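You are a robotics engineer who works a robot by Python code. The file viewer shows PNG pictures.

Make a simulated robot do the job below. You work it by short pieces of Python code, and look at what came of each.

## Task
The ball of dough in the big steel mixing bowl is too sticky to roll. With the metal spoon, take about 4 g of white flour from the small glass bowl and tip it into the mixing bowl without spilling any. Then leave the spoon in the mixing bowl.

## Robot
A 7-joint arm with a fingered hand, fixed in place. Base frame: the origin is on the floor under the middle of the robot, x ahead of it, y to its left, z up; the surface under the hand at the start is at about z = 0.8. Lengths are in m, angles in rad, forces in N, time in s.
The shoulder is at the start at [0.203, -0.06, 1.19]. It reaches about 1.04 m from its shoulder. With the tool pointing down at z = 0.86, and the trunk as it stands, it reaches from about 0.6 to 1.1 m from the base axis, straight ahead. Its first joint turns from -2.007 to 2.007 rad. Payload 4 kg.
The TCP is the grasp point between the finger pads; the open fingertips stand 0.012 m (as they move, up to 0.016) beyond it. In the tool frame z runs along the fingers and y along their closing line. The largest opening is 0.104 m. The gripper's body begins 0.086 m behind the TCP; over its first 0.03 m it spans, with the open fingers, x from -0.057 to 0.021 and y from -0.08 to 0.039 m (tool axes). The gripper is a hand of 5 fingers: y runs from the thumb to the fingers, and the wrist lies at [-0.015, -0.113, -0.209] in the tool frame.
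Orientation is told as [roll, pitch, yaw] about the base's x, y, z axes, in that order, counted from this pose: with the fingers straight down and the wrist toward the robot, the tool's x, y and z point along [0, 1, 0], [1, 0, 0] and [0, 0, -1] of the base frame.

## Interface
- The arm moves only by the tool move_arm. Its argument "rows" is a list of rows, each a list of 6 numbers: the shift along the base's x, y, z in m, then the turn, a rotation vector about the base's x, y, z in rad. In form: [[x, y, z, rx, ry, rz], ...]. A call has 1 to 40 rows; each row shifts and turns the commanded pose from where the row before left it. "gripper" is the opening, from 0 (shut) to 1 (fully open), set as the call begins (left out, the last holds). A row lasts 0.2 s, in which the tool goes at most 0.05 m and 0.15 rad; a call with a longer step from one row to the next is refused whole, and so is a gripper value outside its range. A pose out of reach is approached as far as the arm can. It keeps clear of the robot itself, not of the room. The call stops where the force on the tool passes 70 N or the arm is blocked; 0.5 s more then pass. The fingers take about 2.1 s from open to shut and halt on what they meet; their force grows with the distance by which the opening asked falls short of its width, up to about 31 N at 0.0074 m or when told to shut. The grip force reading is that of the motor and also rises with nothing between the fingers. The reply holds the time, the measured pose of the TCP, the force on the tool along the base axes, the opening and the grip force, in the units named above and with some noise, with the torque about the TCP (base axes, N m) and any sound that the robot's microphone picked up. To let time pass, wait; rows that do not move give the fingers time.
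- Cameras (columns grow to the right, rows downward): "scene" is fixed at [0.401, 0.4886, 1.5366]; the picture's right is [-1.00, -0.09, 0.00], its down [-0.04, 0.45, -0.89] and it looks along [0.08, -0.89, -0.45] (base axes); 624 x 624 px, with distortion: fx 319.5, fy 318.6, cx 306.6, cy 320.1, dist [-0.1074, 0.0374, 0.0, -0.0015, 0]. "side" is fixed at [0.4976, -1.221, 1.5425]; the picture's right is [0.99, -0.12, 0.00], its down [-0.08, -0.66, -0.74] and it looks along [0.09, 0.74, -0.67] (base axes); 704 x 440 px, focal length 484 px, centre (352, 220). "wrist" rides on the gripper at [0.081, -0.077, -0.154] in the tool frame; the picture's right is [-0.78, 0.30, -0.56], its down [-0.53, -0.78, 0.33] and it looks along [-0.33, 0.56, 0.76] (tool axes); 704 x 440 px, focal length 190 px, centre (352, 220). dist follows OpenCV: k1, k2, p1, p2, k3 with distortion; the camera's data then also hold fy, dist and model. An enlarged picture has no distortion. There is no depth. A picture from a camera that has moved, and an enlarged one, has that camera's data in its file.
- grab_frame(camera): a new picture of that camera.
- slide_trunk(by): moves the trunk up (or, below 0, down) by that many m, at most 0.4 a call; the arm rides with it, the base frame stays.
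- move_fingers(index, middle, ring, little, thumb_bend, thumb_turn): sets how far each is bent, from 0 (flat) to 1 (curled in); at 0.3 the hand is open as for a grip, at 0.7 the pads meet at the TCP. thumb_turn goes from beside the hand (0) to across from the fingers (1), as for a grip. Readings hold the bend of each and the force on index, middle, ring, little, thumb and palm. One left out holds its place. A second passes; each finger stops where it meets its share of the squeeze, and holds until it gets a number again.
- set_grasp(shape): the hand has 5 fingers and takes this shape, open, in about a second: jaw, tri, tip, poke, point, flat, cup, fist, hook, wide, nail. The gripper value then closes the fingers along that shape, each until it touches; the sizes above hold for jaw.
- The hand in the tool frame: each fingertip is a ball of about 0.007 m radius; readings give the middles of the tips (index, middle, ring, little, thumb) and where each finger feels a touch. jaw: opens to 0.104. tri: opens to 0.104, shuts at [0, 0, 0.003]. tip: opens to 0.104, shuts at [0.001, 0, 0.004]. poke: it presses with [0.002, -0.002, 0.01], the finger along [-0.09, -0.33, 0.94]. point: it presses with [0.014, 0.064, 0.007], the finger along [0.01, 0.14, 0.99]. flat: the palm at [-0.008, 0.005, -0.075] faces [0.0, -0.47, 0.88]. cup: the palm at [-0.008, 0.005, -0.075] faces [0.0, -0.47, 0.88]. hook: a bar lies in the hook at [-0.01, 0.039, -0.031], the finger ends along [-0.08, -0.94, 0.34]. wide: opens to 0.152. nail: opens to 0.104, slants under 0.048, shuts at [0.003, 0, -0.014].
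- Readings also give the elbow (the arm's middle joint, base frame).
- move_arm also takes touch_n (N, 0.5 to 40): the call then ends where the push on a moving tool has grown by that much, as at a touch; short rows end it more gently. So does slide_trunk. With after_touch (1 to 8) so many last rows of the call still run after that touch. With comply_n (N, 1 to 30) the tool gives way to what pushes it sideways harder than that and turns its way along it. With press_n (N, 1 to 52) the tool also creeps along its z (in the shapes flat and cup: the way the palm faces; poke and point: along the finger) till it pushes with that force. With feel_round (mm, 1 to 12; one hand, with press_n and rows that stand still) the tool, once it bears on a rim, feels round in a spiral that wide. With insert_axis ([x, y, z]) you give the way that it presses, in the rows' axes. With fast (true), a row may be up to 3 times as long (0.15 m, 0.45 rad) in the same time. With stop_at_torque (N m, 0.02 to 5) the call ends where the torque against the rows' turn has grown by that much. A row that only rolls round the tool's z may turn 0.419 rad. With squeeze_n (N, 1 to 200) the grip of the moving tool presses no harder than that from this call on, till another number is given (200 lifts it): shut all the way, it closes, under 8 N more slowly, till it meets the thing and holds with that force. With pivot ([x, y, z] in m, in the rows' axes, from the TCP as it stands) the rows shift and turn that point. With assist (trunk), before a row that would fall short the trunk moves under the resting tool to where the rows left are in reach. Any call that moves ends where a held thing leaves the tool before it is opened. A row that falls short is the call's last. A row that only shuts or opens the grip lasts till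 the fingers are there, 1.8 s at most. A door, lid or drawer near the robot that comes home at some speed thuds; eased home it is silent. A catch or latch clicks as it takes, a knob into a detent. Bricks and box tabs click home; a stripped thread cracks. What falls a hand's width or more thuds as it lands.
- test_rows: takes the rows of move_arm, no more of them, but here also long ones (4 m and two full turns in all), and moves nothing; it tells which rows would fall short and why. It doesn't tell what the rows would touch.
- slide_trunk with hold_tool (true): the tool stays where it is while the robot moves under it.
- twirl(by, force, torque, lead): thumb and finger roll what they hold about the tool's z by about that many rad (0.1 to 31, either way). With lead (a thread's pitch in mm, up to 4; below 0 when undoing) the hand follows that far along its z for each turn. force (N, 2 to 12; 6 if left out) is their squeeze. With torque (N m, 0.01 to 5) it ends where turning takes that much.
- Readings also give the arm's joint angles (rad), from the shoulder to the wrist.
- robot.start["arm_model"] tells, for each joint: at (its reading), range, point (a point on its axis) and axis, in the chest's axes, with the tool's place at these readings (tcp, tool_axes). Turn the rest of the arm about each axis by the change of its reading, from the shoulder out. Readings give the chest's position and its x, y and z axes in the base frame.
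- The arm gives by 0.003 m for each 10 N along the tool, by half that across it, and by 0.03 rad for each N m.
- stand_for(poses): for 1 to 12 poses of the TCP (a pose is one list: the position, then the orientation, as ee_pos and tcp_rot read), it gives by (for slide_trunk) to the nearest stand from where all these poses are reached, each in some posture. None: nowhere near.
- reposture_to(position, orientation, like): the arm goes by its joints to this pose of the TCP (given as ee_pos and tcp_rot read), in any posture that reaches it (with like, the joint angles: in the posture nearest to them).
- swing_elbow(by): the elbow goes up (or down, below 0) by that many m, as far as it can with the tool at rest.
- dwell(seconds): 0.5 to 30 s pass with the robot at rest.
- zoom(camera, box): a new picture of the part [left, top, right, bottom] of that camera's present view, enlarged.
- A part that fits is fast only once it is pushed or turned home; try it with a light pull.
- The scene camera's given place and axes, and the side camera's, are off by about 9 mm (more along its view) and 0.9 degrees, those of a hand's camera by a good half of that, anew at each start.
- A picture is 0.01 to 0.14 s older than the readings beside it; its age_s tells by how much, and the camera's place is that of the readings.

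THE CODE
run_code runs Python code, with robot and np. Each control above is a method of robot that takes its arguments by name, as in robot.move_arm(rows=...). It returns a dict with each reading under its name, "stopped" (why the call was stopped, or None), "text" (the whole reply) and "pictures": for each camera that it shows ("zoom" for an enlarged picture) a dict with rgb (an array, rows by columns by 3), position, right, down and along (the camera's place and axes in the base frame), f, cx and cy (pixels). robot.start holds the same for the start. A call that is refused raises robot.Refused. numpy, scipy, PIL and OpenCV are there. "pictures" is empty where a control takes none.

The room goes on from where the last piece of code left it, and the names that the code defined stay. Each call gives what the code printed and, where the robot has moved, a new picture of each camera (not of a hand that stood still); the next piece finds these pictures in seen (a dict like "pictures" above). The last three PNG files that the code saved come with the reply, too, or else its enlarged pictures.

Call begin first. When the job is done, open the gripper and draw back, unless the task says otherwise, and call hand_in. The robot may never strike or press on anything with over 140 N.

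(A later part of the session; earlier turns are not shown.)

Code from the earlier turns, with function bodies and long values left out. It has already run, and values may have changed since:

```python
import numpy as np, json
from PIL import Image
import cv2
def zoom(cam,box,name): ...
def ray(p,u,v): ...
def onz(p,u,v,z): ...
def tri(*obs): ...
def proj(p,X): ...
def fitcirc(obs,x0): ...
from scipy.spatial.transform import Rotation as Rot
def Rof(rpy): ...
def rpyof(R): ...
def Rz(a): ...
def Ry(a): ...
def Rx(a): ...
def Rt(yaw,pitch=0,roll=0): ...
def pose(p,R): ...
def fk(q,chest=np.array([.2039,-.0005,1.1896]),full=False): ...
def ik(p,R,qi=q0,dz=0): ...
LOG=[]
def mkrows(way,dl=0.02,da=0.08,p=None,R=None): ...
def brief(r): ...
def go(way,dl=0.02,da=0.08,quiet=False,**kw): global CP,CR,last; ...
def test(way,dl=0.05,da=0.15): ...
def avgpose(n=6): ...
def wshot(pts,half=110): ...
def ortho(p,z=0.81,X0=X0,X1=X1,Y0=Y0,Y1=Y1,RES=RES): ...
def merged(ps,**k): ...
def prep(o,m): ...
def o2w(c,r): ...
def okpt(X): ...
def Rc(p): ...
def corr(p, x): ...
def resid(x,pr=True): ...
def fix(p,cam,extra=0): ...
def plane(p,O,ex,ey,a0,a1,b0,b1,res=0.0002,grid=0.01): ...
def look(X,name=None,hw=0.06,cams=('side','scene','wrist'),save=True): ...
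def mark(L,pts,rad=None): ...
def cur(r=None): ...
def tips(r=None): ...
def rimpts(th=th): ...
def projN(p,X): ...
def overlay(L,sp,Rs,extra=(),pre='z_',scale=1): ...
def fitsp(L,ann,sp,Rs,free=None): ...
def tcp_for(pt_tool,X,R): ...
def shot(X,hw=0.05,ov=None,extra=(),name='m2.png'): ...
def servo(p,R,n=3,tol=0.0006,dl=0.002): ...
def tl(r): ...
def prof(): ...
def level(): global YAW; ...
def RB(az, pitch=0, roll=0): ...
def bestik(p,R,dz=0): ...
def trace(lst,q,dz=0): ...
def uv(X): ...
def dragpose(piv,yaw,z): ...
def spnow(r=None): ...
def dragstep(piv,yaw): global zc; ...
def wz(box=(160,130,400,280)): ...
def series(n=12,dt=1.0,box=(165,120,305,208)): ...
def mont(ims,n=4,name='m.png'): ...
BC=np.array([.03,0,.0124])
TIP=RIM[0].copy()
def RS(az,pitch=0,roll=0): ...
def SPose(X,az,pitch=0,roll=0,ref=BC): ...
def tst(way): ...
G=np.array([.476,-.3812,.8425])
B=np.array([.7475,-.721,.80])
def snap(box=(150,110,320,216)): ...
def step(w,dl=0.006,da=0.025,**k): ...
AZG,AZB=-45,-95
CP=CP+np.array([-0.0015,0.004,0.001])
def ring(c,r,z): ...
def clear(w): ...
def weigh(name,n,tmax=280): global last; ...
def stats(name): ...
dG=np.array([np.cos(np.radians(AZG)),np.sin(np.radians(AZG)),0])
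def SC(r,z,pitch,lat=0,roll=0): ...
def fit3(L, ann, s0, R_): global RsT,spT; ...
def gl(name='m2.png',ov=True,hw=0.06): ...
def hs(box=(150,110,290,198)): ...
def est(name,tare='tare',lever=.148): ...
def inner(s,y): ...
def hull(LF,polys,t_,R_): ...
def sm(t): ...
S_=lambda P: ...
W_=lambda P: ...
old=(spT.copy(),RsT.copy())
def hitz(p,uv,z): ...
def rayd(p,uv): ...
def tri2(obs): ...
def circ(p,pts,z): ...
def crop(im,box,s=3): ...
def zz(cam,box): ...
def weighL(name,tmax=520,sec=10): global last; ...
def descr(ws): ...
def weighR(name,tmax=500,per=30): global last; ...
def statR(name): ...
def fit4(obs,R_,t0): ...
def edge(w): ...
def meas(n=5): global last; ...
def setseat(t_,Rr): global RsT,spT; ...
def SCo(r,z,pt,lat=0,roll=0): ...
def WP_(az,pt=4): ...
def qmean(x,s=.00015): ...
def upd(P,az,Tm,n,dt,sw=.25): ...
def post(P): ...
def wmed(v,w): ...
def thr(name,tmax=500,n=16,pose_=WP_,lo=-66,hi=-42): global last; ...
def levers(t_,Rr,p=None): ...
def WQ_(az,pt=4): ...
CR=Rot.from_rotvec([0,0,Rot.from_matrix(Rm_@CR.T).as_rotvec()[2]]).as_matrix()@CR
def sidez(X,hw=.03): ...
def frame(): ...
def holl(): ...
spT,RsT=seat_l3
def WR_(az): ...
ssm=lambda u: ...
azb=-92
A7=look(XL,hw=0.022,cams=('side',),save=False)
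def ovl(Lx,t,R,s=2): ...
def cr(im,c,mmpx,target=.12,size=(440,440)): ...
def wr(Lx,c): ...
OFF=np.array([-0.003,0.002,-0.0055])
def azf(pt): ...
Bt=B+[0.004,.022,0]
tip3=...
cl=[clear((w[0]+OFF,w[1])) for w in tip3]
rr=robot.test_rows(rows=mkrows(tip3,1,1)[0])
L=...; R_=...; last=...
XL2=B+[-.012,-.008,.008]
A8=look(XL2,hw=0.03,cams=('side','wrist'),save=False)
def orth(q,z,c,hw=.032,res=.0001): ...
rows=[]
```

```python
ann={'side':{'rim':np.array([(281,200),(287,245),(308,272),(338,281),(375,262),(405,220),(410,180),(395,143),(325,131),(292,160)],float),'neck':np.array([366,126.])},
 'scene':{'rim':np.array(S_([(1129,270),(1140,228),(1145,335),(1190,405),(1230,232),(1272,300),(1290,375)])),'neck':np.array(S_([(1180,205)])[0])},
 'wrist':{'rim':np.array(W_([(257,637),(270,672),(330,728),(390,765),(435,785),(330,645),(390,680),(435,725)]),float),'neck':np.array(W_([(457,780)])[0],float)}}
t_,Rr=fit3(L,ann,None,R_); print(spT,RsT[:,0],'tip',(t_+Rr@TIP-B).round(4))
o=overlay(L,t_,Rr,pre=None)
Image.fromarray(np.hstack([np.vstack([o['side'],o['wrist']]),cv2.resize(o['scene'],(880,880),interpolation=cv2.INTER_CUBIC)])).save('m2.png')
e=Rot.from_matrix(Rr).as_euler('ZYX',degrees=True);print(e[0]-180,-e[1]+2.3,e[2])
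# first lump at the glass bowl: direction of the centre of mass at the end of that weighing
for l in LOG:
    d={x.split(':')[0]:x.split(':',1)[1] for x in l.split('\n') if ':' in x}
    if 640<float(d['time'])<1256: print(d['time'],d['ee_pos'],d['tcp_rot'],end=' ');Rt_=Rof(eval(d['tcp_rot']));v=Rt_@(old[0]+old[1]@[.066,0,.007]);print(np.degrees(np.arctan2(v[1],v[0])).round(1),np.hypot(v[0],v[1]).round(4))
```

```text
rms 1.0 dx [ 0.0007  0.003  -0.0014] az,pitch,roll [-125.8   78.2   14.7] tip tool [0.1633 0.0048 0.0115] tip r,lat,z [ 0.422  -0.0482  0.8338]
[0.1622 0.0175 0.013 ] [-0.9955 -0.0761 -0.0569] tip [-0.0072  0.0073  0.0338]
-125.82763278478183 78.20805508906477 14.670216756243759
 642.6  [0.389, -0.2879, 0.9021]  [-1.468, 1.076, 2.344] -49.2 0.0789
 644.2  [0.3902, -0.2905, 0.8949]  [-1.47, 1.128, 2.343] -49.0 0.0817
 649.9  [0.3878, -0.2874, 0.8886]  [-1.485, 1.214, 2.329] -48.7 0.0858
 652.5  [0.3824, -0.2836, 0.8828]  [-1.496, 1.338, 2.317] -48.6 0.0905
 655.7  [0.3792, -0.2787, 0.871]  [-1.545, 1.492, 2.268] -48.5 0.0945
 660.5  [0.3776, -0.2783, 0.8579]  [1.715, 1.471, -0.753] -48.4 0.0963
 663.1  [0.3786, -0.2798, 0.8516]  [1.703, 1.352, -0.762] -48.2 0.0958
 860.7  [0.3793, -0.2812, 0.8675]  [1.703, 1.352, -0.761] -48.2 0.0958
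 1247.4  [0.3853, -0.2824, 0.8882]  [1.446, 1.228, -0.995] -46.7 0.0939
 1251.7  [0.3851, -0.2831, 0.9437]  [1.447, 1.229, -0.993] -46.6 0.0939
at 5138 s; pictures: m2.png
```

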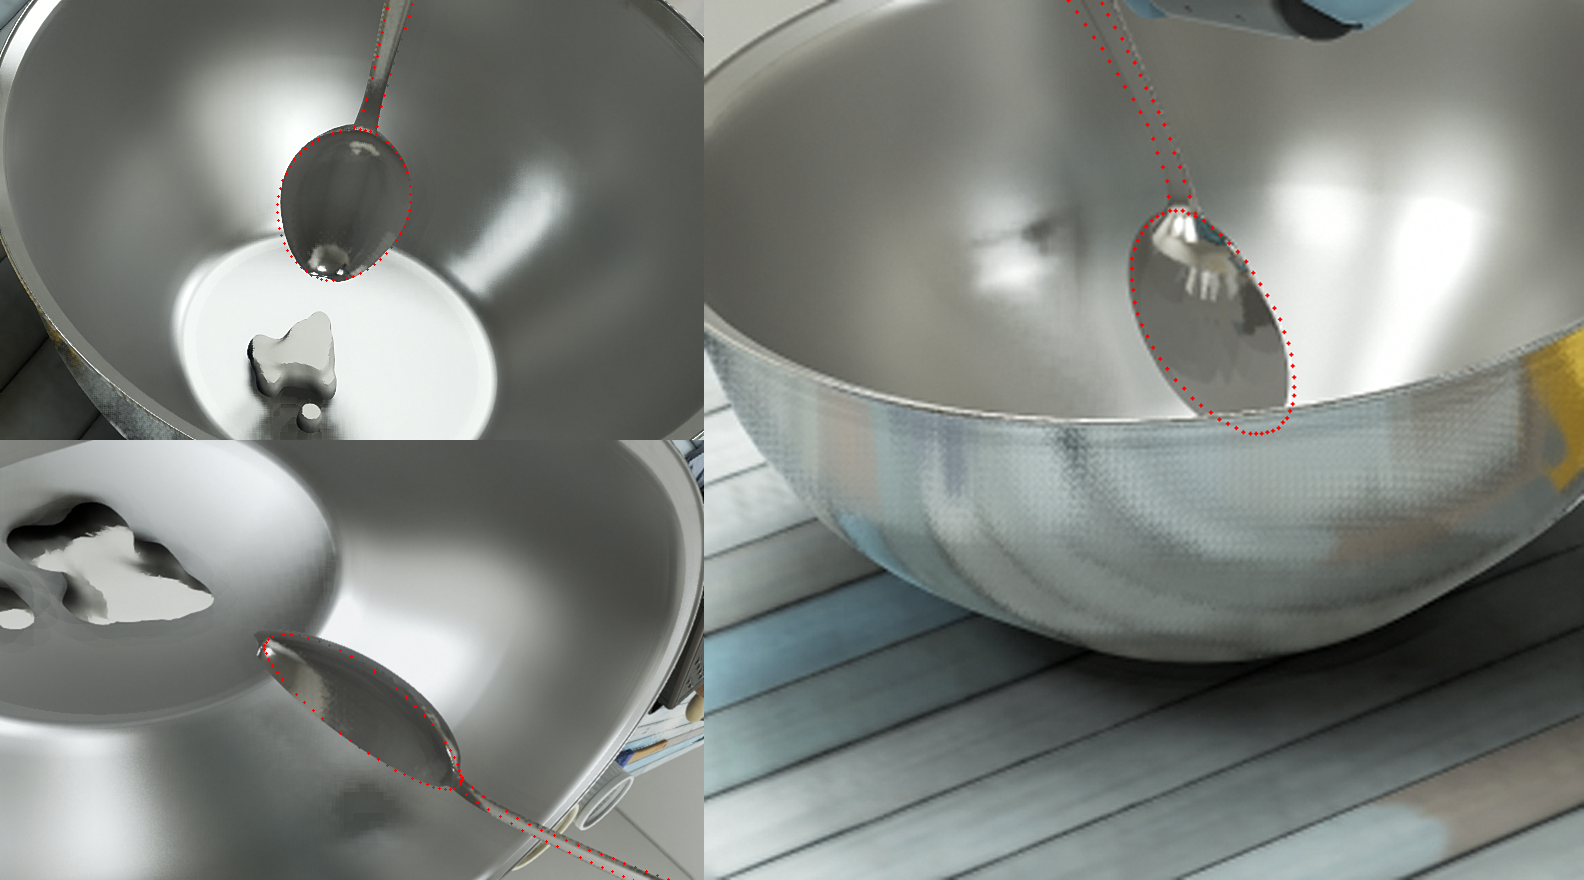

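```python
tip_now=t_+Rr@TIP; base=(CP.copy(),CR.copy())
def TP(x,y,z): return (base[0]+(B+[x,y,z]-tip_now),base[1])
wy=[TP(-.018,-.021,.028),TP(-.018,-.021,.0125),TP(-.002,.018,.0115),TP(-.002,.018,.04)]
for w in wy: print(clear((w[0]+OFF,w[1])))
rr=robot.test_rows(rows=mkrows(wy,1,1)[0]);print(rr['text'][:200])
if 'every row' in rr['text'] and min(clear((w[0]+OFF,w[1]))['hs'] for w in wy)>12:
    for w in wy: r=step(w,dl=.003)
    last=robot.dwell(seconds=1)
    A8=look(B+[-.005,0,.008],hw=0.04,cams=('side','wrist'),save=False)
    Image.fromarray(np.hstack([A8['side']['rgb'],A8['wrist']['rgb']])).save('m1.png')
    Image.fromarray(np.hstack([orth(A8[k],.808,B+[-.005,0,0],hw=.045,res=.00013) for k in ('side','wrist')])).save('m2.png')
```

```text
{'hs': 51, 'hg': 267, 'ho': 82, 'hz': np.float64(0.927), 'han_s': 82, 'bowl_s': 24, 'han_g': 383, 'bowl_g': 369}
{'hs': 41, 'hg': 261, 'ho': 68, 'hz': np.float64(0.911), 'han_s': 66, 'bowl_s': 11, 'han_g': 380, 'bowl_g': 369}
{'hs': 26, 'hg': 240, 'ho': 55, 'hz': np.float64(0.91), 'han_s': 64, 'bowl_s': 7, 'han_g': 362, 'bowl_g': 348}
{'hs': 48, 'hg': 253, 'ho': 83, 'hz': np.float64(0.939), 'han_s': 79, 'bowl_s': 35, 'han_g': 364, 'bowl_g': 348}
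every row is in reach
fingertips at the last pose, as now bent (base frame): [[0.772, -0.663, 0.987], [0.776, -0.659, 1.003], [0.712, -0.643, 1.031], [0.708, -0.64, 1.044], [0.77, -0.668, 0.998]]
5140.5 err [-5.  2. -4.] q [1.489, 1.829, 1.787, 0.782, 2.491, -1.11, -0.049] ff [5.1, 4.3, 9.2] None
5142.1 err [-4.  1. -4.] q [1.478, 1.847, 1.789, 0.757, 2.489, -1.115, -0.073] ff [5.0, 3.8, 9.0] None
5145.5 err [-3.  1. -4.] q [1.529, 1.885, 1.782, 0.96, 2.416, -0.995, 0.023] ff [5.0, 3.9, 8.8] None
5147.9 err [-4.  2. -6.] q [1.539, 1.852, 1.784, 0.99, 2.417, -0.99, 0.066] ff [5.0, 4.2, 9.1] None
at 5149 s; pictures: scene, wrist, side, m1.png, m2.png
```

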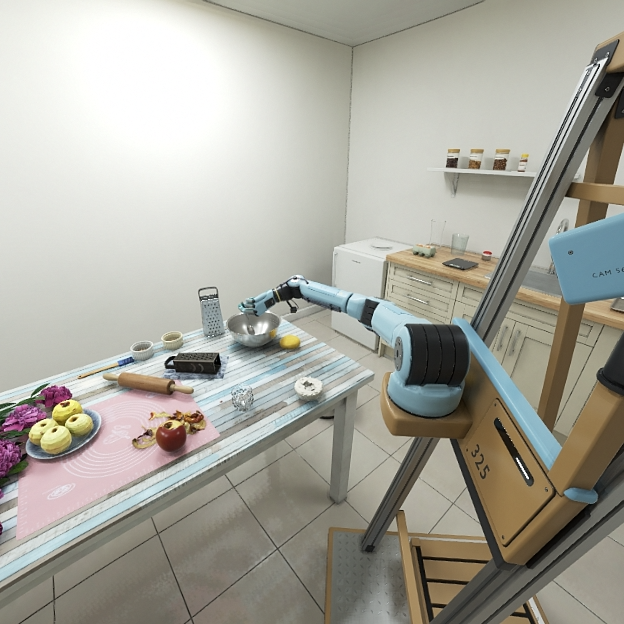

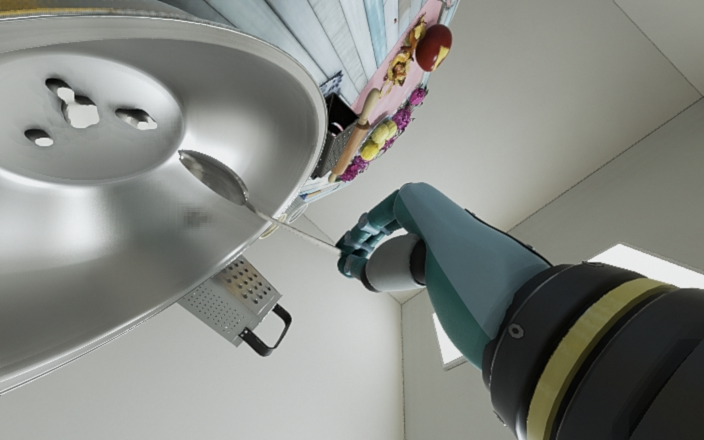

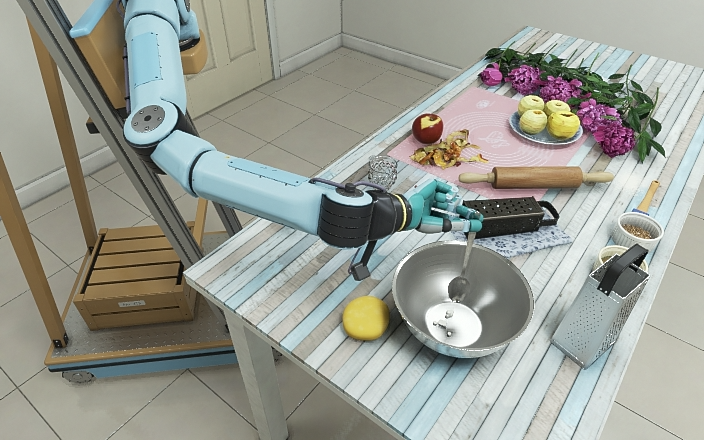

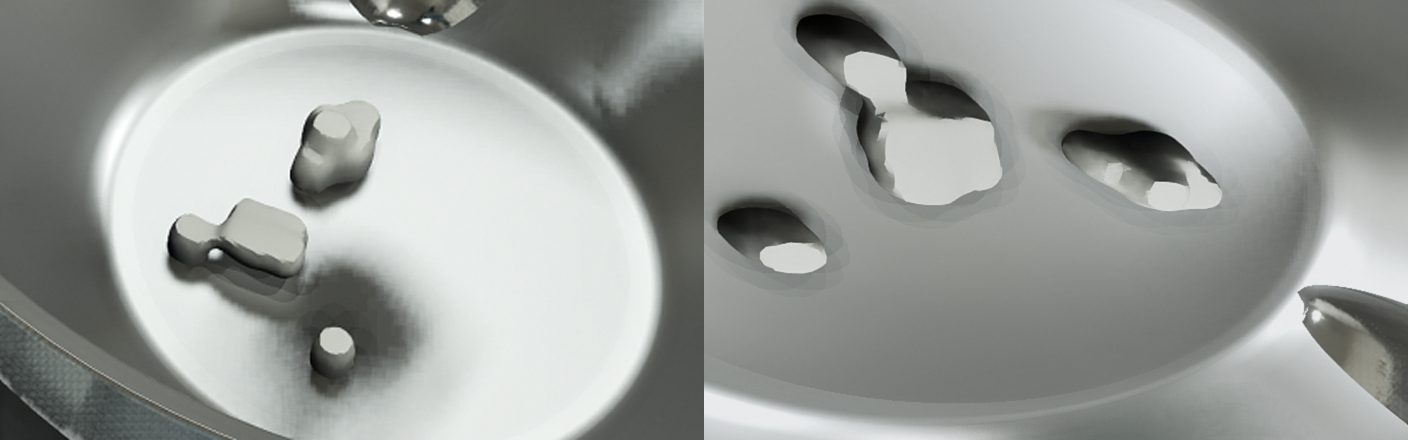

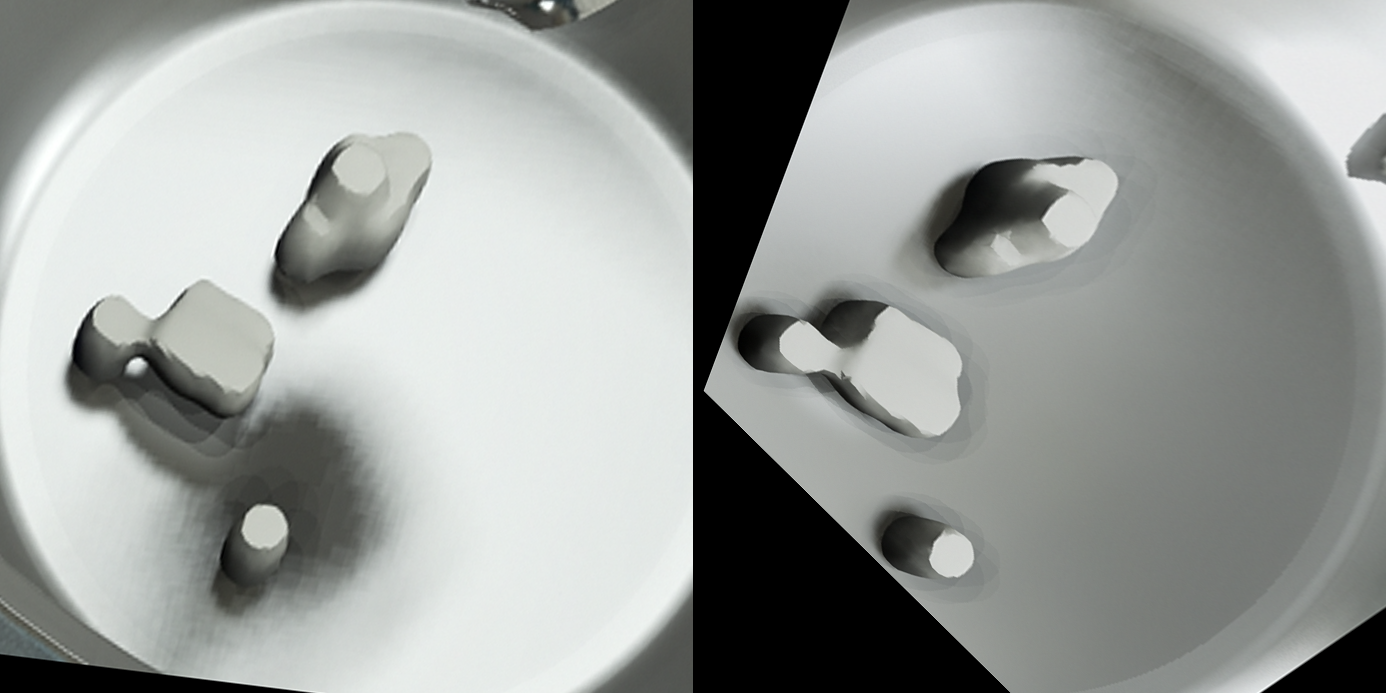

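```python
wy=[TP(-.002,.012,.10)]
print(clear((wy[0][0]+OFF,wy[0][1])));print(robot.test_rows(rows=mkrows(wy,1,1)[0])['text'][:200])
r=step(wy,dl=.004);last=robot.dwell(seconds=1)
p_,R_=spnow();L=shot(p_+R_@BC,hw=0.05)
A3=look(B+[0,0,.03],hw=0.11,cams=('side','wrist'),save=False)
A4=look(B+[-.008,0,.005],hw=0.04,cams=('side','wrist'),save=False)
Image.fromarray(np.vstack([np.hstack([A3['side']['rgb'],A3['wrist']['rgb']]),np.hstack([A4['side']['rgb'],A4['wrist']['rgb']])])).save('m1.png')
```

```text
{'hs': 103, 'hg': 290, 'ho': 143, 'hz': np.float64(0.999), 'han_s': 108, 'bowl_s': 85, 'han_g': 380, 'bowl_g': 359}
every row is in reach
fingertips at the last pose, as now bent (base frame): [[0.772, -0.668, 1.046], [0.776, -0.665, 1.063], [0.712, -0.649, 1.09], [0.709, -0.646, 1.103], [0.771, -0.675, 1.057]]
5152.4 err [-2.  2. -4.] q [1.541, 1.77, 1.805, 1.0, 2.431, -1.011, 0.141] ff [5.1, 4.2, 9.0] None
at 5153 s; pictures: scene, wrist, side, m2.png, m1.png
```

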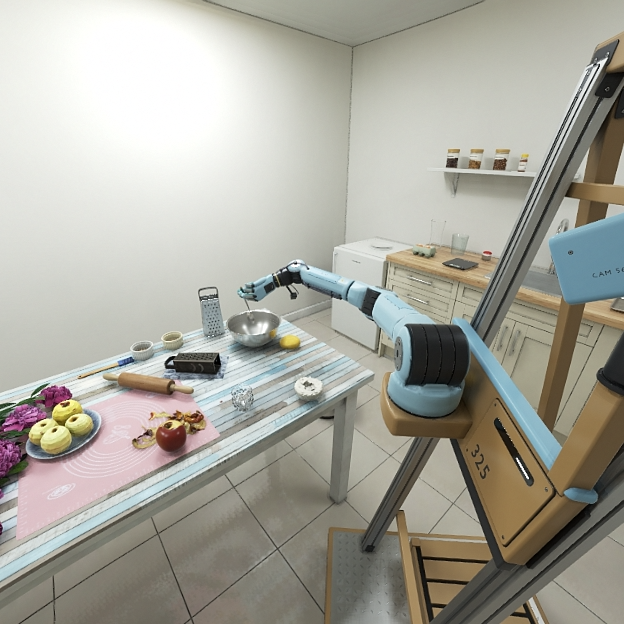

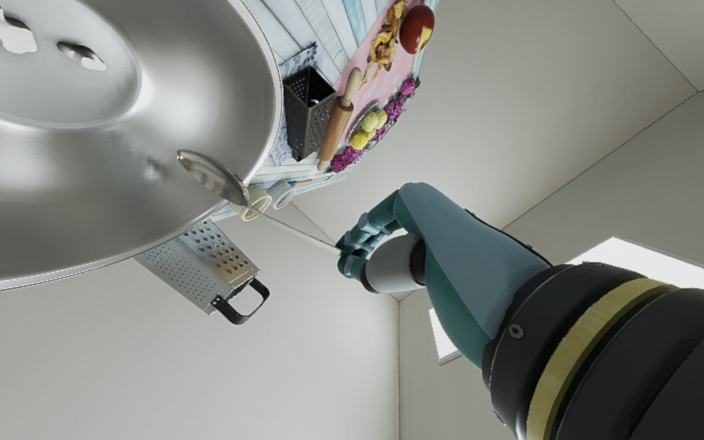

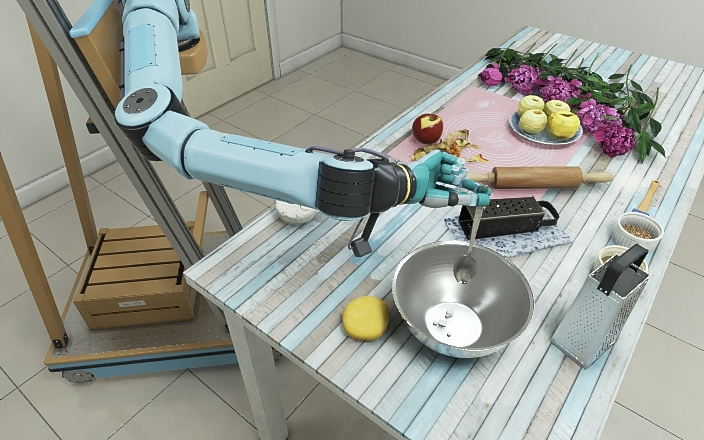

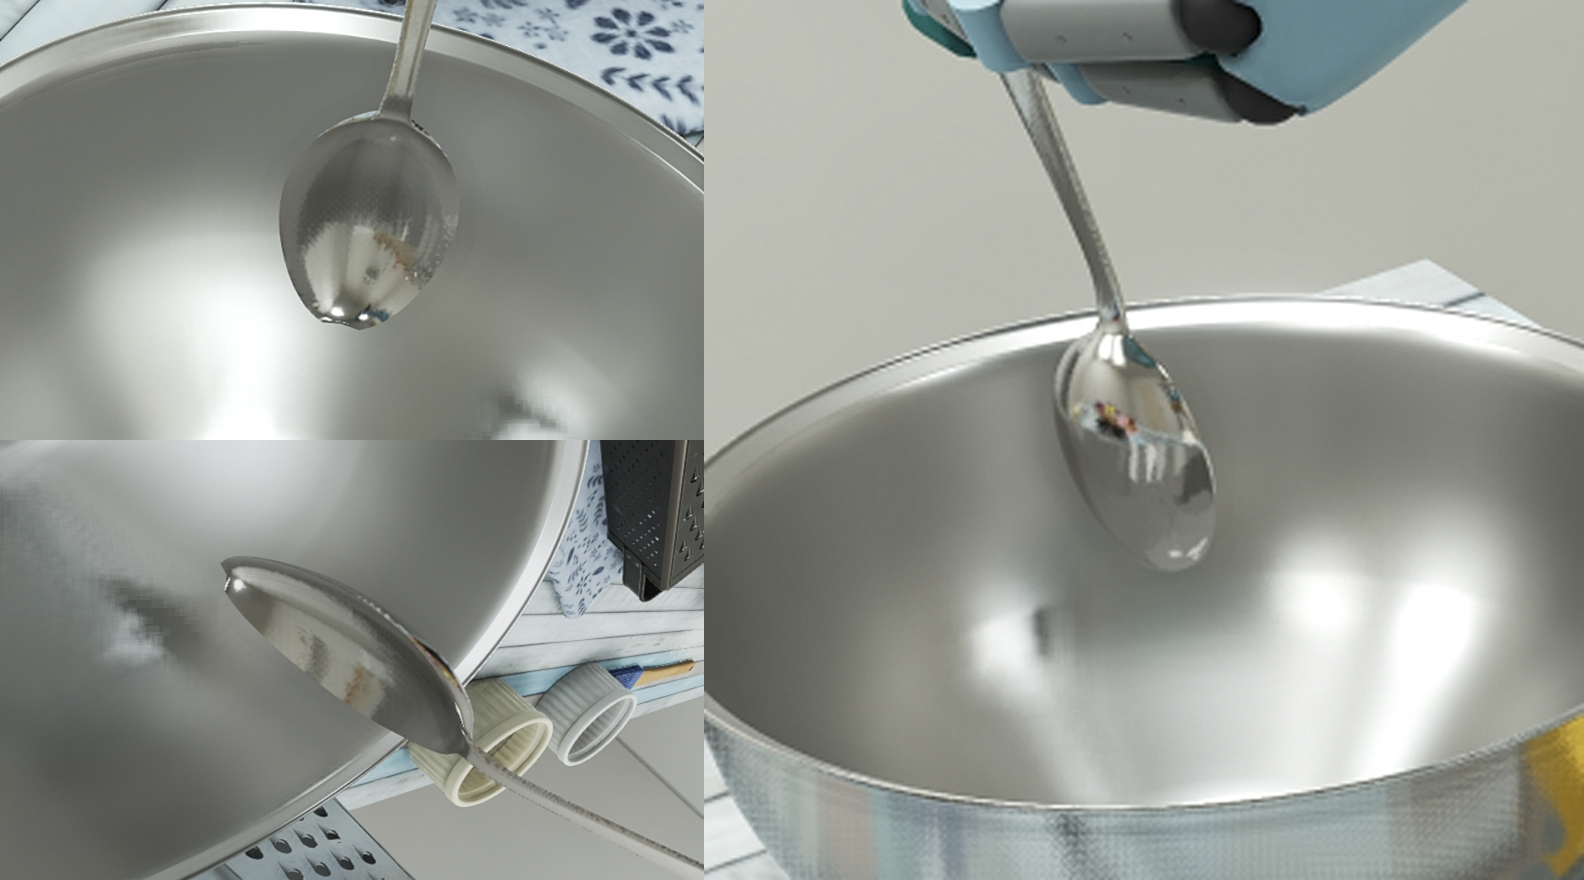

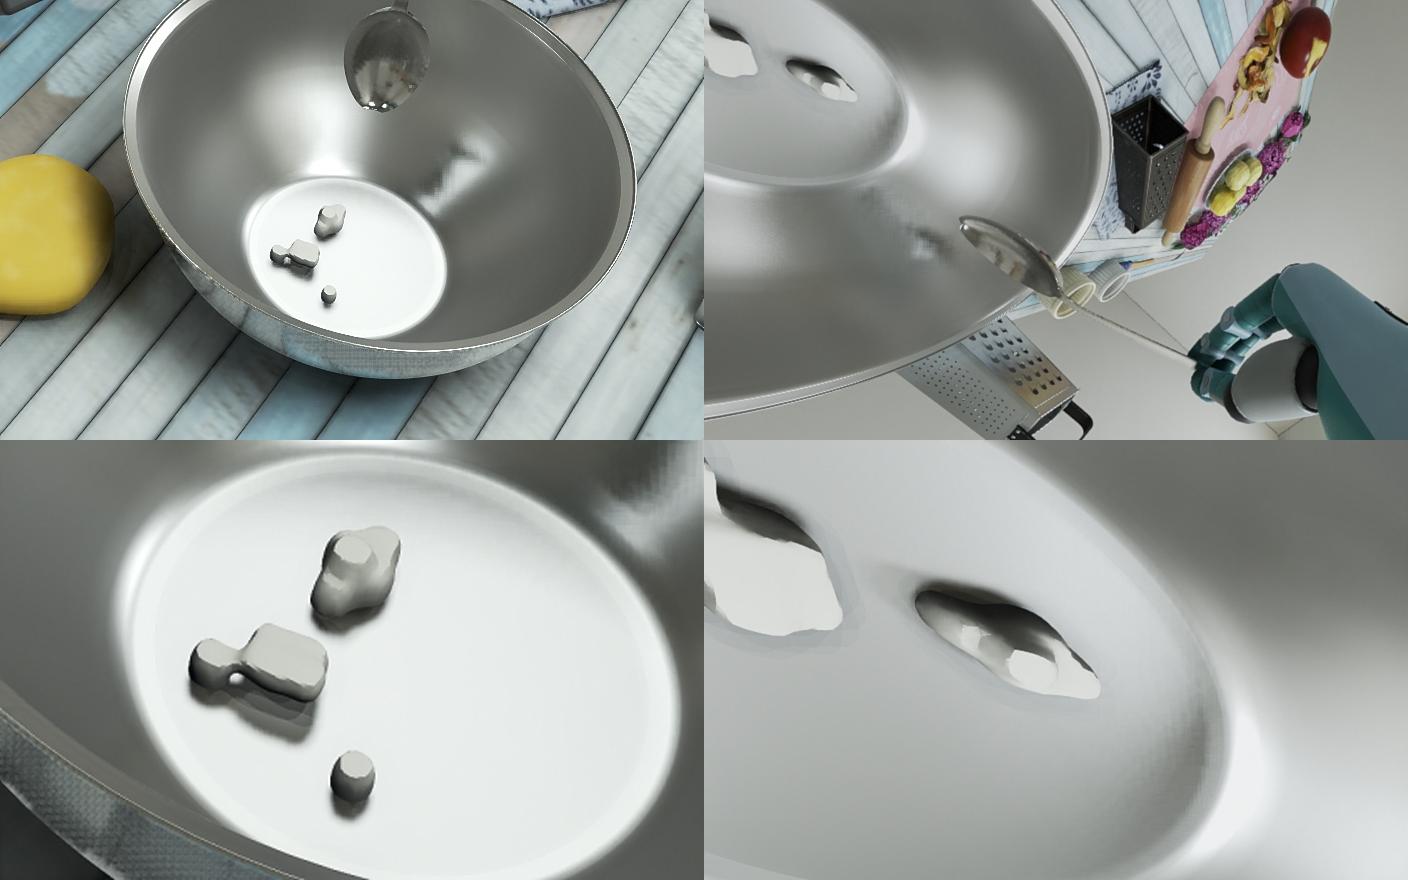

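```python
import inspect
r=robot.grab_frame(camera='side'); r2=robot.grab_frame(camera='scene'); r3=robot.grab_frame(camera='wrist')
from PIL import Image
Image.fromarray(r['pictures']['side']['rgb']).save('a.png')
Image.fromarray(r2['pictures']['scene']['rgb']).save('b.png')
Image.fromarray(r3['pictures']['wrist']['rgb']).save('c.png')
print(r3['text'])
```

```text
taken
at 5153 s; pictures: a.png, b.png, c.png
```

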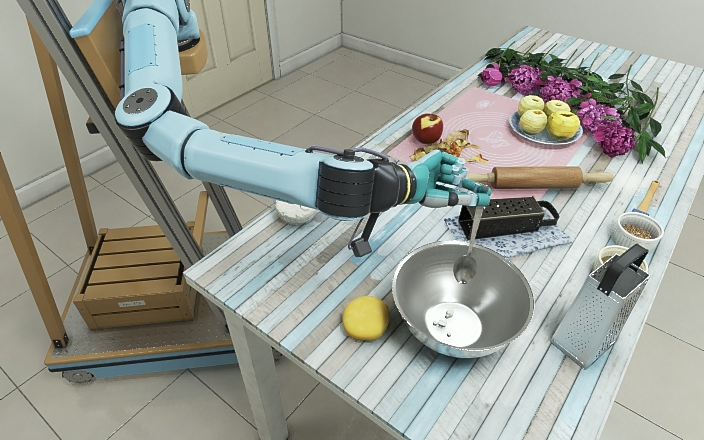

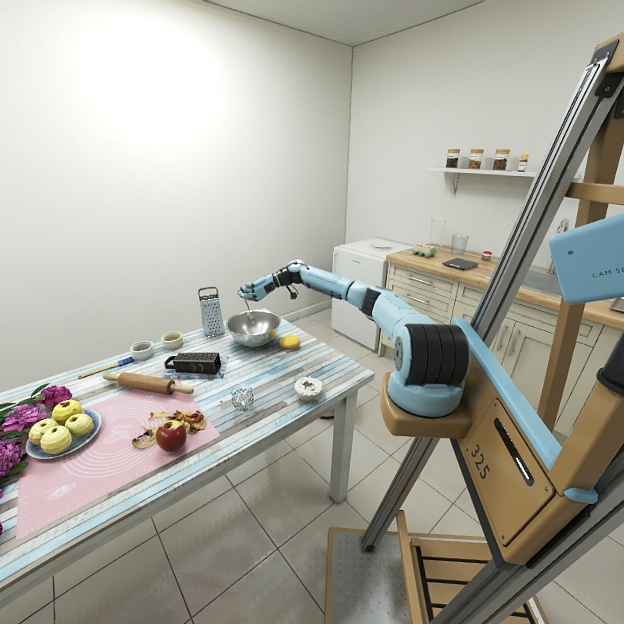

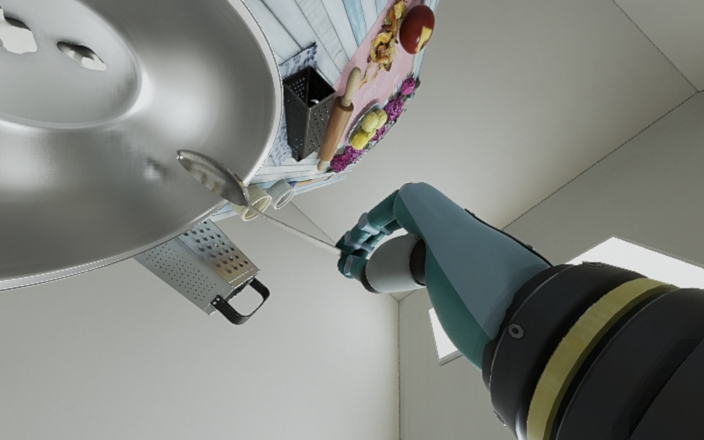

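```python
LA=look(B+[-.012,0,.008],hw=0.04,save=False)
for k in LA: Image.fromarray(LA[k]['rgb']).save(f'z_{k}.png')
LG=look(G+[0,0,.01] if len(G)==3 else np.r_[G,.83],hw=0.07,save=False)
Image.fromarray(np.hstack([LG['scene']['rgb'][92:532],LG['side']['rgb']])).save('z_scene.png')
print(G,B)
```

```text
[ 0.476  -0.3812  0.8425] [ 0.7475 -0.721   0.8   ]
at 5153 s; pictures: z_side.png, z_wrist.png, z_scene.png
```

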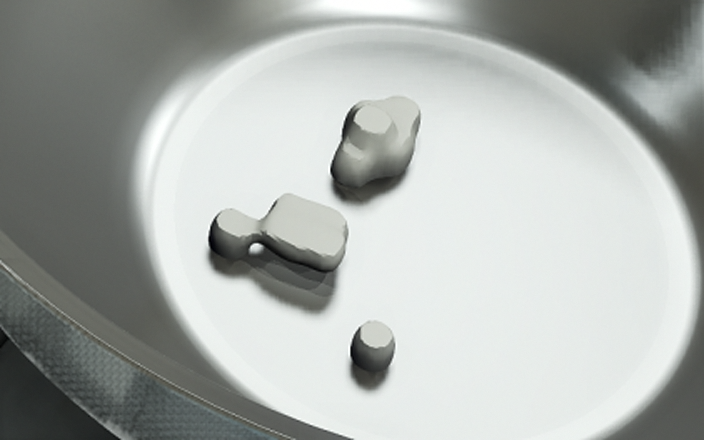

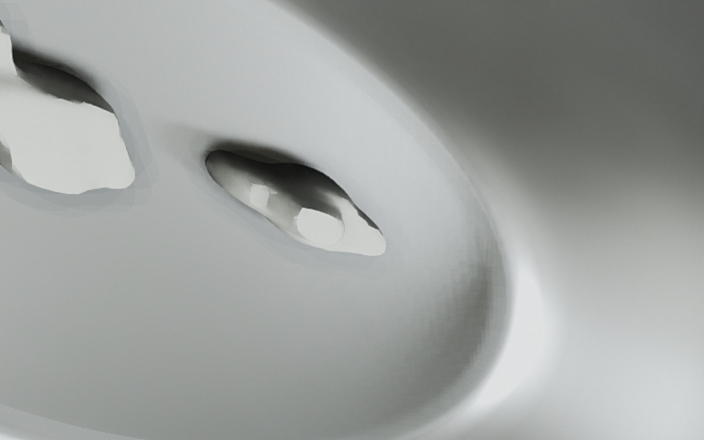

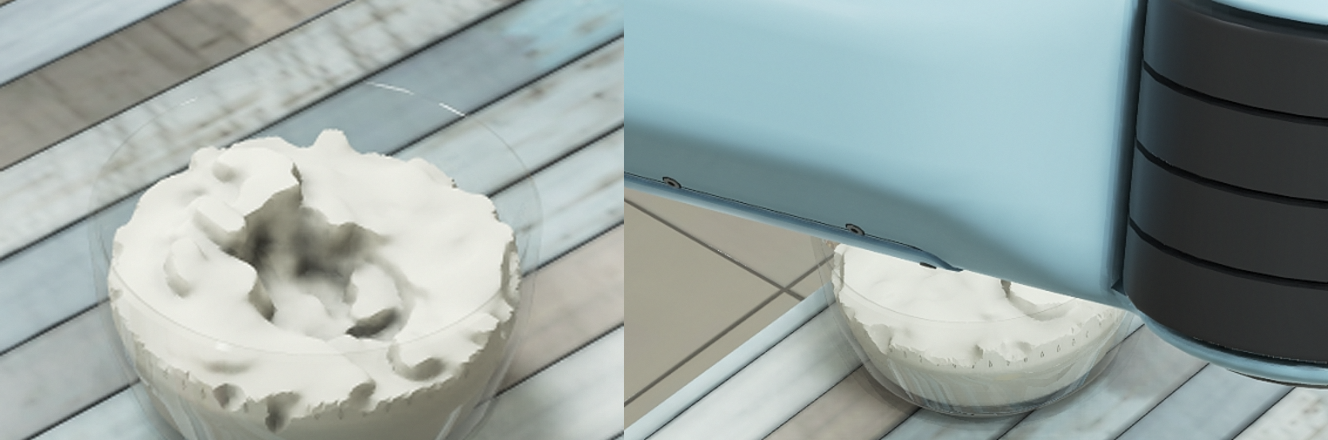

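```python
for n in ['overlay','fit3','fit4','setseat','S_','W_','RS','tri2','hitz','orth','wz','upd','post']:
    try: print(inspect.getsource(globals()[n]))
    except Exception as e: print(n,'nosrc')
def desc(w):
    p,R=w;Rs_=R@RsT;t=p+R@spT
    tip=t+Rs_@TIP;bc=t+Rs_@BC
    az=np.degrees(np.arctan2(-Rs_[1,0],-Rs_[0,0]));pt=np.degrees(np.arcsin(Rs_[2,0]))
    return f"tcp {p.round(3)} tip {tip.round(3)} az {az:.0f} pitch {pt:.0f}"
for nm in ['up2','carry2','tip3']:
    print(nm)
    for w in globals()[nm]: print('  ',desc(w))
print('now',desc((CP,CR)))
print('TIP',TIP,'BC',BC,'AZG',AZG,'dG',dG,'OFF',OFF)
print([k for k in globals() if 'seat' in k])
print(len(LOG));print(last['text'])
```

```text
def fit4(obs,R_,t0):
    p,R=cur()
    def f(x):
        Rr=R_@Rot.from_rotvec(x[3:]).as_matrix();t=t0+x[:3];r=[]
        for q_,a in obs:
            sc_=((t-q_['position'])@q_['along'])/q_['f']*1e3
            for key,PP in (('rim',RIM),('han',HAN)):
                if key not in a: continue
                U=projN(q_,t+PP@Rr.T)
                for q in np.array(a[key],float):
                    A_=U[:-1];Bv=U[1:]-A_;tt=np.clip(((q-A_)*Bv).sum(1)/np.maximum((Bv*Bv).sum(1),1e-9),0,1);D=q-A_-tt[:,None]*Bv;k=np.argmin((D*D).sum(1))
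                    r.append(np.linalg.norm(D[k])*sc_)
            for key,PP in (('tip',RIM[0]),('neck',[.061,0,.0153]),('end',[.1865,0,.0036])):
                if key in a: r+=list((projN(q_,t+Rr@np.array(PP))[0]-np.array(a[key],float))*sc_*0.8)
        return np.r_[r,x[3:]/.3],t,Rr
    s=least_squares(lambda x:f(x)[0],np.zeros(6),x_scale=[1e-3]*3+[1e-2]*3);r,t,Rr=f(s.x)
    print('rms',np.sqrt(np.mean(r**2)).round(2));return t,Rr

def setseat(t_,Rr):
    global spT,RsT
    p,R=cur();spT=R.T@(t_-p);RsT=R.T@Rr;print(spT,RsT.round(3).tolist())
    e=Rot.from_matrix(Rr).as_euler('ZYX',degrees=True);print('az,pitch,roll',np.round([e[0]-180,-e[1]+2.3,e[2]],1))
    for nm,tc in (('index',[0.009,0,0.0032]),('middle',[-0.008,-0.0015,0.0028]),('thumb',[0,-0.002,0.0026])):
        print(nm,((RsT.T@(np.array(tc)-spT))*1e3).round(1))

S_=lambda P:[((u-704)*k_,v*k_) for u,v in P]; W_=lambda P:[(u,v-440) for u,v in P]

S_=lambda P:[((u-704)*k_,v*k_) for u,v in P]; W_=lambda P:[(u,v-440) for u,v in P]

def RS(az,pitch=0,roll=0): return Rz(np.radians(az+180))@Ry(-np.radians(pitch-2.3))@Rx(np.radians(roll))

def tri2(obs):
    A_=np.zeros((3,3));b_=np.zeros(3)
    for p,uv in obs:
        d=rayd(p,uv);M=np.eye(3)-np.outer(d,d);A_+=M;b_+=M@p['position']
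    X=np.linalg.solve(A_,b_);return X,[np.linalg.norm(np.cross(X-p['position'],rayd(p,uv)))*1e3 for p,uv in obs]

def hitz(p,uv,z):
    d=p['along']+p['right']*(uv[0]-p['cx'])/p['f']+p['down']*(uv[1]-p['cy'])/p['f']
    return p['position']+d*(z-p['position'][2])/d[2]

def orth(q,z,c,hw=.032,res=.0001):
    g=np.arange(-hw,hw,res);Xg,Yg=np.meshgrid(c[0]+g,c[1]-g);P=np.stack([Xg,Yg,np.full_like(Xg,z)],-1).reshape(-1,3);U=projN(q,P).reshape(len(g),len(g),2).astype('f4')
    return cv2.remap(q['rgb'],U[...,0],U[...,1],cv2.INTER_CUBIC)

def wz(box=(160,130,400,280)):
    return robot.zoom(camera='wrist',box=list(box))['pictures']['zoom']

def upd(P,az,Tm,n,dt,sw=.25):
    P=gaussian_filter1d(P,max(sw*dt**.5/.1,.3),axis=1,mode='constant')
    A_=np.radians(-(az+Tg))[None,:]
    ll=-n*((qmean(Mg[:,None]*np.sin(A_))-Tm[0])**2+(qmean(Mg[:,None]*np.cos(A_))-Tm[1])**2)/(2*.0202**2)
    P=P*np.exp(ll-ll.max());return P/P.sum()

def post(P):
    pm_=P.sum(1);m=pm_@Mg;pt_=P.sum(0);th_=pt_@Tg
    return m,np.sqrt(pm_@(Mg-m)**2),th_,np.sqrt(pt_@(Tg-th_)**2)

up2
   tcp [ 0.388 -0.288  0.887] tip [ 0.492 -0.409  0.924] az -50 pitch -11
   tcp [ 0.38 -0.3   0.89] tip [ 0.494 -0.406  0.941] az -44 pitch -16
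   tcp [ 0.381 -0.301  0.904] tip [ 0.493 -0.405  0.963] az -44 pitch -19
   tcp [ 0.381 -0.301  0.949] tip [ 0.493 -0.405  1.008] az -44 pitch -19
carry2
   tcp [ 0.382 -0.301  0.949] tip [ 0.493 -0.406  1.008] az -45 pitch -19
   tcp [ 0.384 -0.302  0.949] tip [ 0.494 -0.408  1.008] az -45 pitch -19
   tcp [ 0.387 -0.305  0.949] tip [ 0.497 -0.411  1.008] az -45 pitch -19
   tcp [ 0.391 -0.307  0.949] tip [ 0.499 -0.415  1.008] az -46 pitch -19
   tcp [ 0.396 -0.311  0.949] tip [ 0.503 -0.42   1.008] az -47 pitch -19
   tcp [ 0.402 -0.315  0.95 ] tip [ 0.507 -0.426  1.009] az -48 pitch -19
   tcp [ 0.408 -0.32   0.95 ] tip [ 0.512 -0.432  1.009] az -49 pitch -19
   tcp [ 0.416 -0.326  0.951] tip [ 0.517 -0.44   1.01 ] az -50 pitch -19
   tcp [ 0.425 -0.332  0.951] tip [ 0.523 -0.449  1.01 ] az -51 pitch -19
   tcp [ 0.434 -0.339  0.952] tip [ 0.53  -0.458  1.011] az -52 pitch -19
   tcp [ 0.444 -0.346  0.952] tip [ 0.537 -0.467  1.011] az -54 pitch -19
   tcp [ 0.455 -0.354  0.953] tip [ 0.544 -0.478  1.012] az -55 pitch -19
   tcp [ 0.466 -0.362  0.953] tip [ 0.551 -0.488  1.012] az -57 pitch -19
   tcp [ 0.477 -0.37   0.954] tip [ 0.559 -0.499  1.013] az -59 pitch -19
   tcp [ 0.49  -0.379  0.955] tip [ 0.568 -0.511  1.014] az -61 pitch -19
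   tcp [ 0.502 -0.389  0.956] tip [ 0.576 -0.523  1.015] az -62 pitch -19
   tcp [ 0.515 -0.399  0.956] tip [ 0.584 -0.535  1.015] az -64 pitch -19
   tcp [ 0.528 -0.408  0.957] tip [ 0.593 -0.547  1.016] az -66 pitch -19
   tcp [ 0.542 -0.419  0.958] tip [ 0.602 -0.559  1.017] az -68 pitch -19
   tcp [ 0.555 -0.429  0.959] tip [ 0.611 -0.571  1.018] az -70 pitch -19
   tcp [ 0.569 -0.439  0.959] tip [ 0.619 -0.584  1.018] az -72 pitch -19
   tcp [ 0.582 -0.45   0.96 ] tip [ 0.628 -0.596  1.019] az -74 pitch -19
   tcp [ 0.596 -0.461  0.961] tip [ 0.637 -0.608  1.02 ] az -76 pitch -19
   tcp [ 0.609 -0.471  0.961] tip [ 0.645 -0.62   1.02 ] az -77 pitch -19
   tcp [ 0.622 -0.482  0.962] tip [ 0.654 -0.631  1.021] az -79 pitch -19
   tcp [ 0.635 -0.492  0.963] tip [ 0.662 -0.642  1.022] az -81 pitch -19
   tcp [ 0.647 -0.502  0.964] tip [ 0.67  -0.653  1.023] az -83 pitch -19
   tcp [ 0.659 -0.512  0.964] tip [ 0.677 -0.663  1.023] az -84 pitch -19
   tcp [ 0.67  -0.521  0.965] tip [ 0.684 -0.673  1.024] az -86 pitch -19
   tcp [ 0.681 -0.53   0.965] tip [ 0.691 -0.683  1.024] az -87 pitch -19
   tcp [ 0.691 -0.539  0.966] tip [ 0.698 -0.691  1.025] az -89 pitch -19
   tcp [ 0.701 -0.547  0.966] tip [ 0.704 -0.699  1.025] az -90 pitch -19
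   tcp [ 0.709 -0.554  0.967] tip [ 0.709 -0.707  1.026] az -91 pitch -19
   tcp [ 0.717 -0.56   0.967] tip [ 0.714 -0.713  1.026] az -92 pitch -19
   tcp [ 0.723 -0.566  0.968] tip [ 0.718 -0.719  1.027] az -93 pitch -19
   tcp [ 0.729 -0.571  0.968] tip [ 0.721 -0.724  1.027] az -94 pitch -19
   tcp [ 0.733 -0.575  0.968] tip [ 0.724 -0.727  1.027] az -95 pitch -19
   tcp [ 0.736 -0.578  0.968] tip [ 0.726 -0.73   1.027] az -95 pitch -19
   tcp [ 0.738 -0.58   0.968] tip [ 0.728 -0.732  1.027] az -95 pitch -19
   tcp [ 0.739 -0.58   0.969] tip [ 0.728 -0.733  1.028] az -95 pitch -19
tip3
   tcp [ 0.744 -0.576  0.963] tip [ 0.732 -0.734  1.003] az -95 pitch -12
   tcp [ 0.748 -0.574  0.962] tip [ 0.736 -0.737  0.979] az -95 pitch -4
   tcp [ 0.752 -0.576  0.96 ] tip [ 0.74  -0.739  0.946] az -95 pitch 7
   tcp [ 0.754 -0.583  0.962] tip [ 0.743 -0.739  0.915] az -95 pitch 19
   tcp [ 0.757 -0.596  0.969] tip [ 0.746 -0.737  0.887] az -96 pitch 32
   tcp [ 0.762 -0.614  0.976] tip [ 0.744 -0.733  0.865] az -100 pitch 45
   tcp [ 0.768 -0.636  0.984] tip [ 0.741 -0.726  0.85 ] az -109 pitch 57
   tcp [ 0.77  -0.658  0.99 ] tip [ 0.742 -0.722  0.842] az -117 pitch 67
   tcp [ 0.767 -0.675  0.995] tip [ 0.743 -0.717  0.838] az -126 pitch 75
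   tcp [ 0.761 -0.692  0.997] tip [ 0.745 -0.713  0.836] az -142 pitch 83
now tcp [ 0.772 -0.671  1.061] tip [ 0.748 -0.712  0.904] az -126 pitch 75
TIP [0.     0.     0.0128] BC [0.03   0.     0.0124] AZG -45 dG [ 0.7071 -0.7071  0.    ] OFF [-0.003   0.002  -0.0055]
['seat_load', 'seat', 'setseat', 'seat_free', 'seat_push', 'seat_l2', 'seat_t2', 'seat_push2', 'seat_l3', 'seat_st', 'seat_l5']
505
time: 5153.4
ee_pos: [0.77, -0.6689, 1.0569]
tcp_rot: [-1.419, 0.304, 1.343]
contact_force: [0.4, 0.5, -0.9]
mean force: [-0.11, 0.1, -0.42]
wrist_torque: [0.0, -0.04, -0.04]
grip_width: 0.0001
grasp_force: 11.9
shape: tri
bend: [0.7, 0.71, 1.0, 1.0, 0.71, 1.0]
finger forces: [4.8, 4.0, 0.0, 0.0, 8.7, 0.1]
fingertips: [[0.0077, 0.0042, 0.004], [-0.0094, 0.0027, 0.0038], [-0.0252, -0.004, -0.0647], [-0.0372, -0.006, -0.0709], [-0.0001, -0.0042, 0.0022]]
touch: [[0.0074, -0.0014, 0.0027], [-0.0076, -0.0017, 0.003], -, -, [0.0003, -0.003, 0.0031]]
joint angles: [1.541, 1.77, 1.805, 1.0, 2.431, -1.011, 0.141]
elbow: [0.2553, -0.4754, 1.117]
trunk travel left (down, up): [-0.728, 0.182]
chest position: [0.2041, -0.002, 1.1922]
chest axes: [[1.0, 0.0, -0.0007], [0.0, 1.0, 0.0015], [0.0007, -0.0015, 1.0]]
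at 5153 s; pictures: none, as the robot has not moved
```

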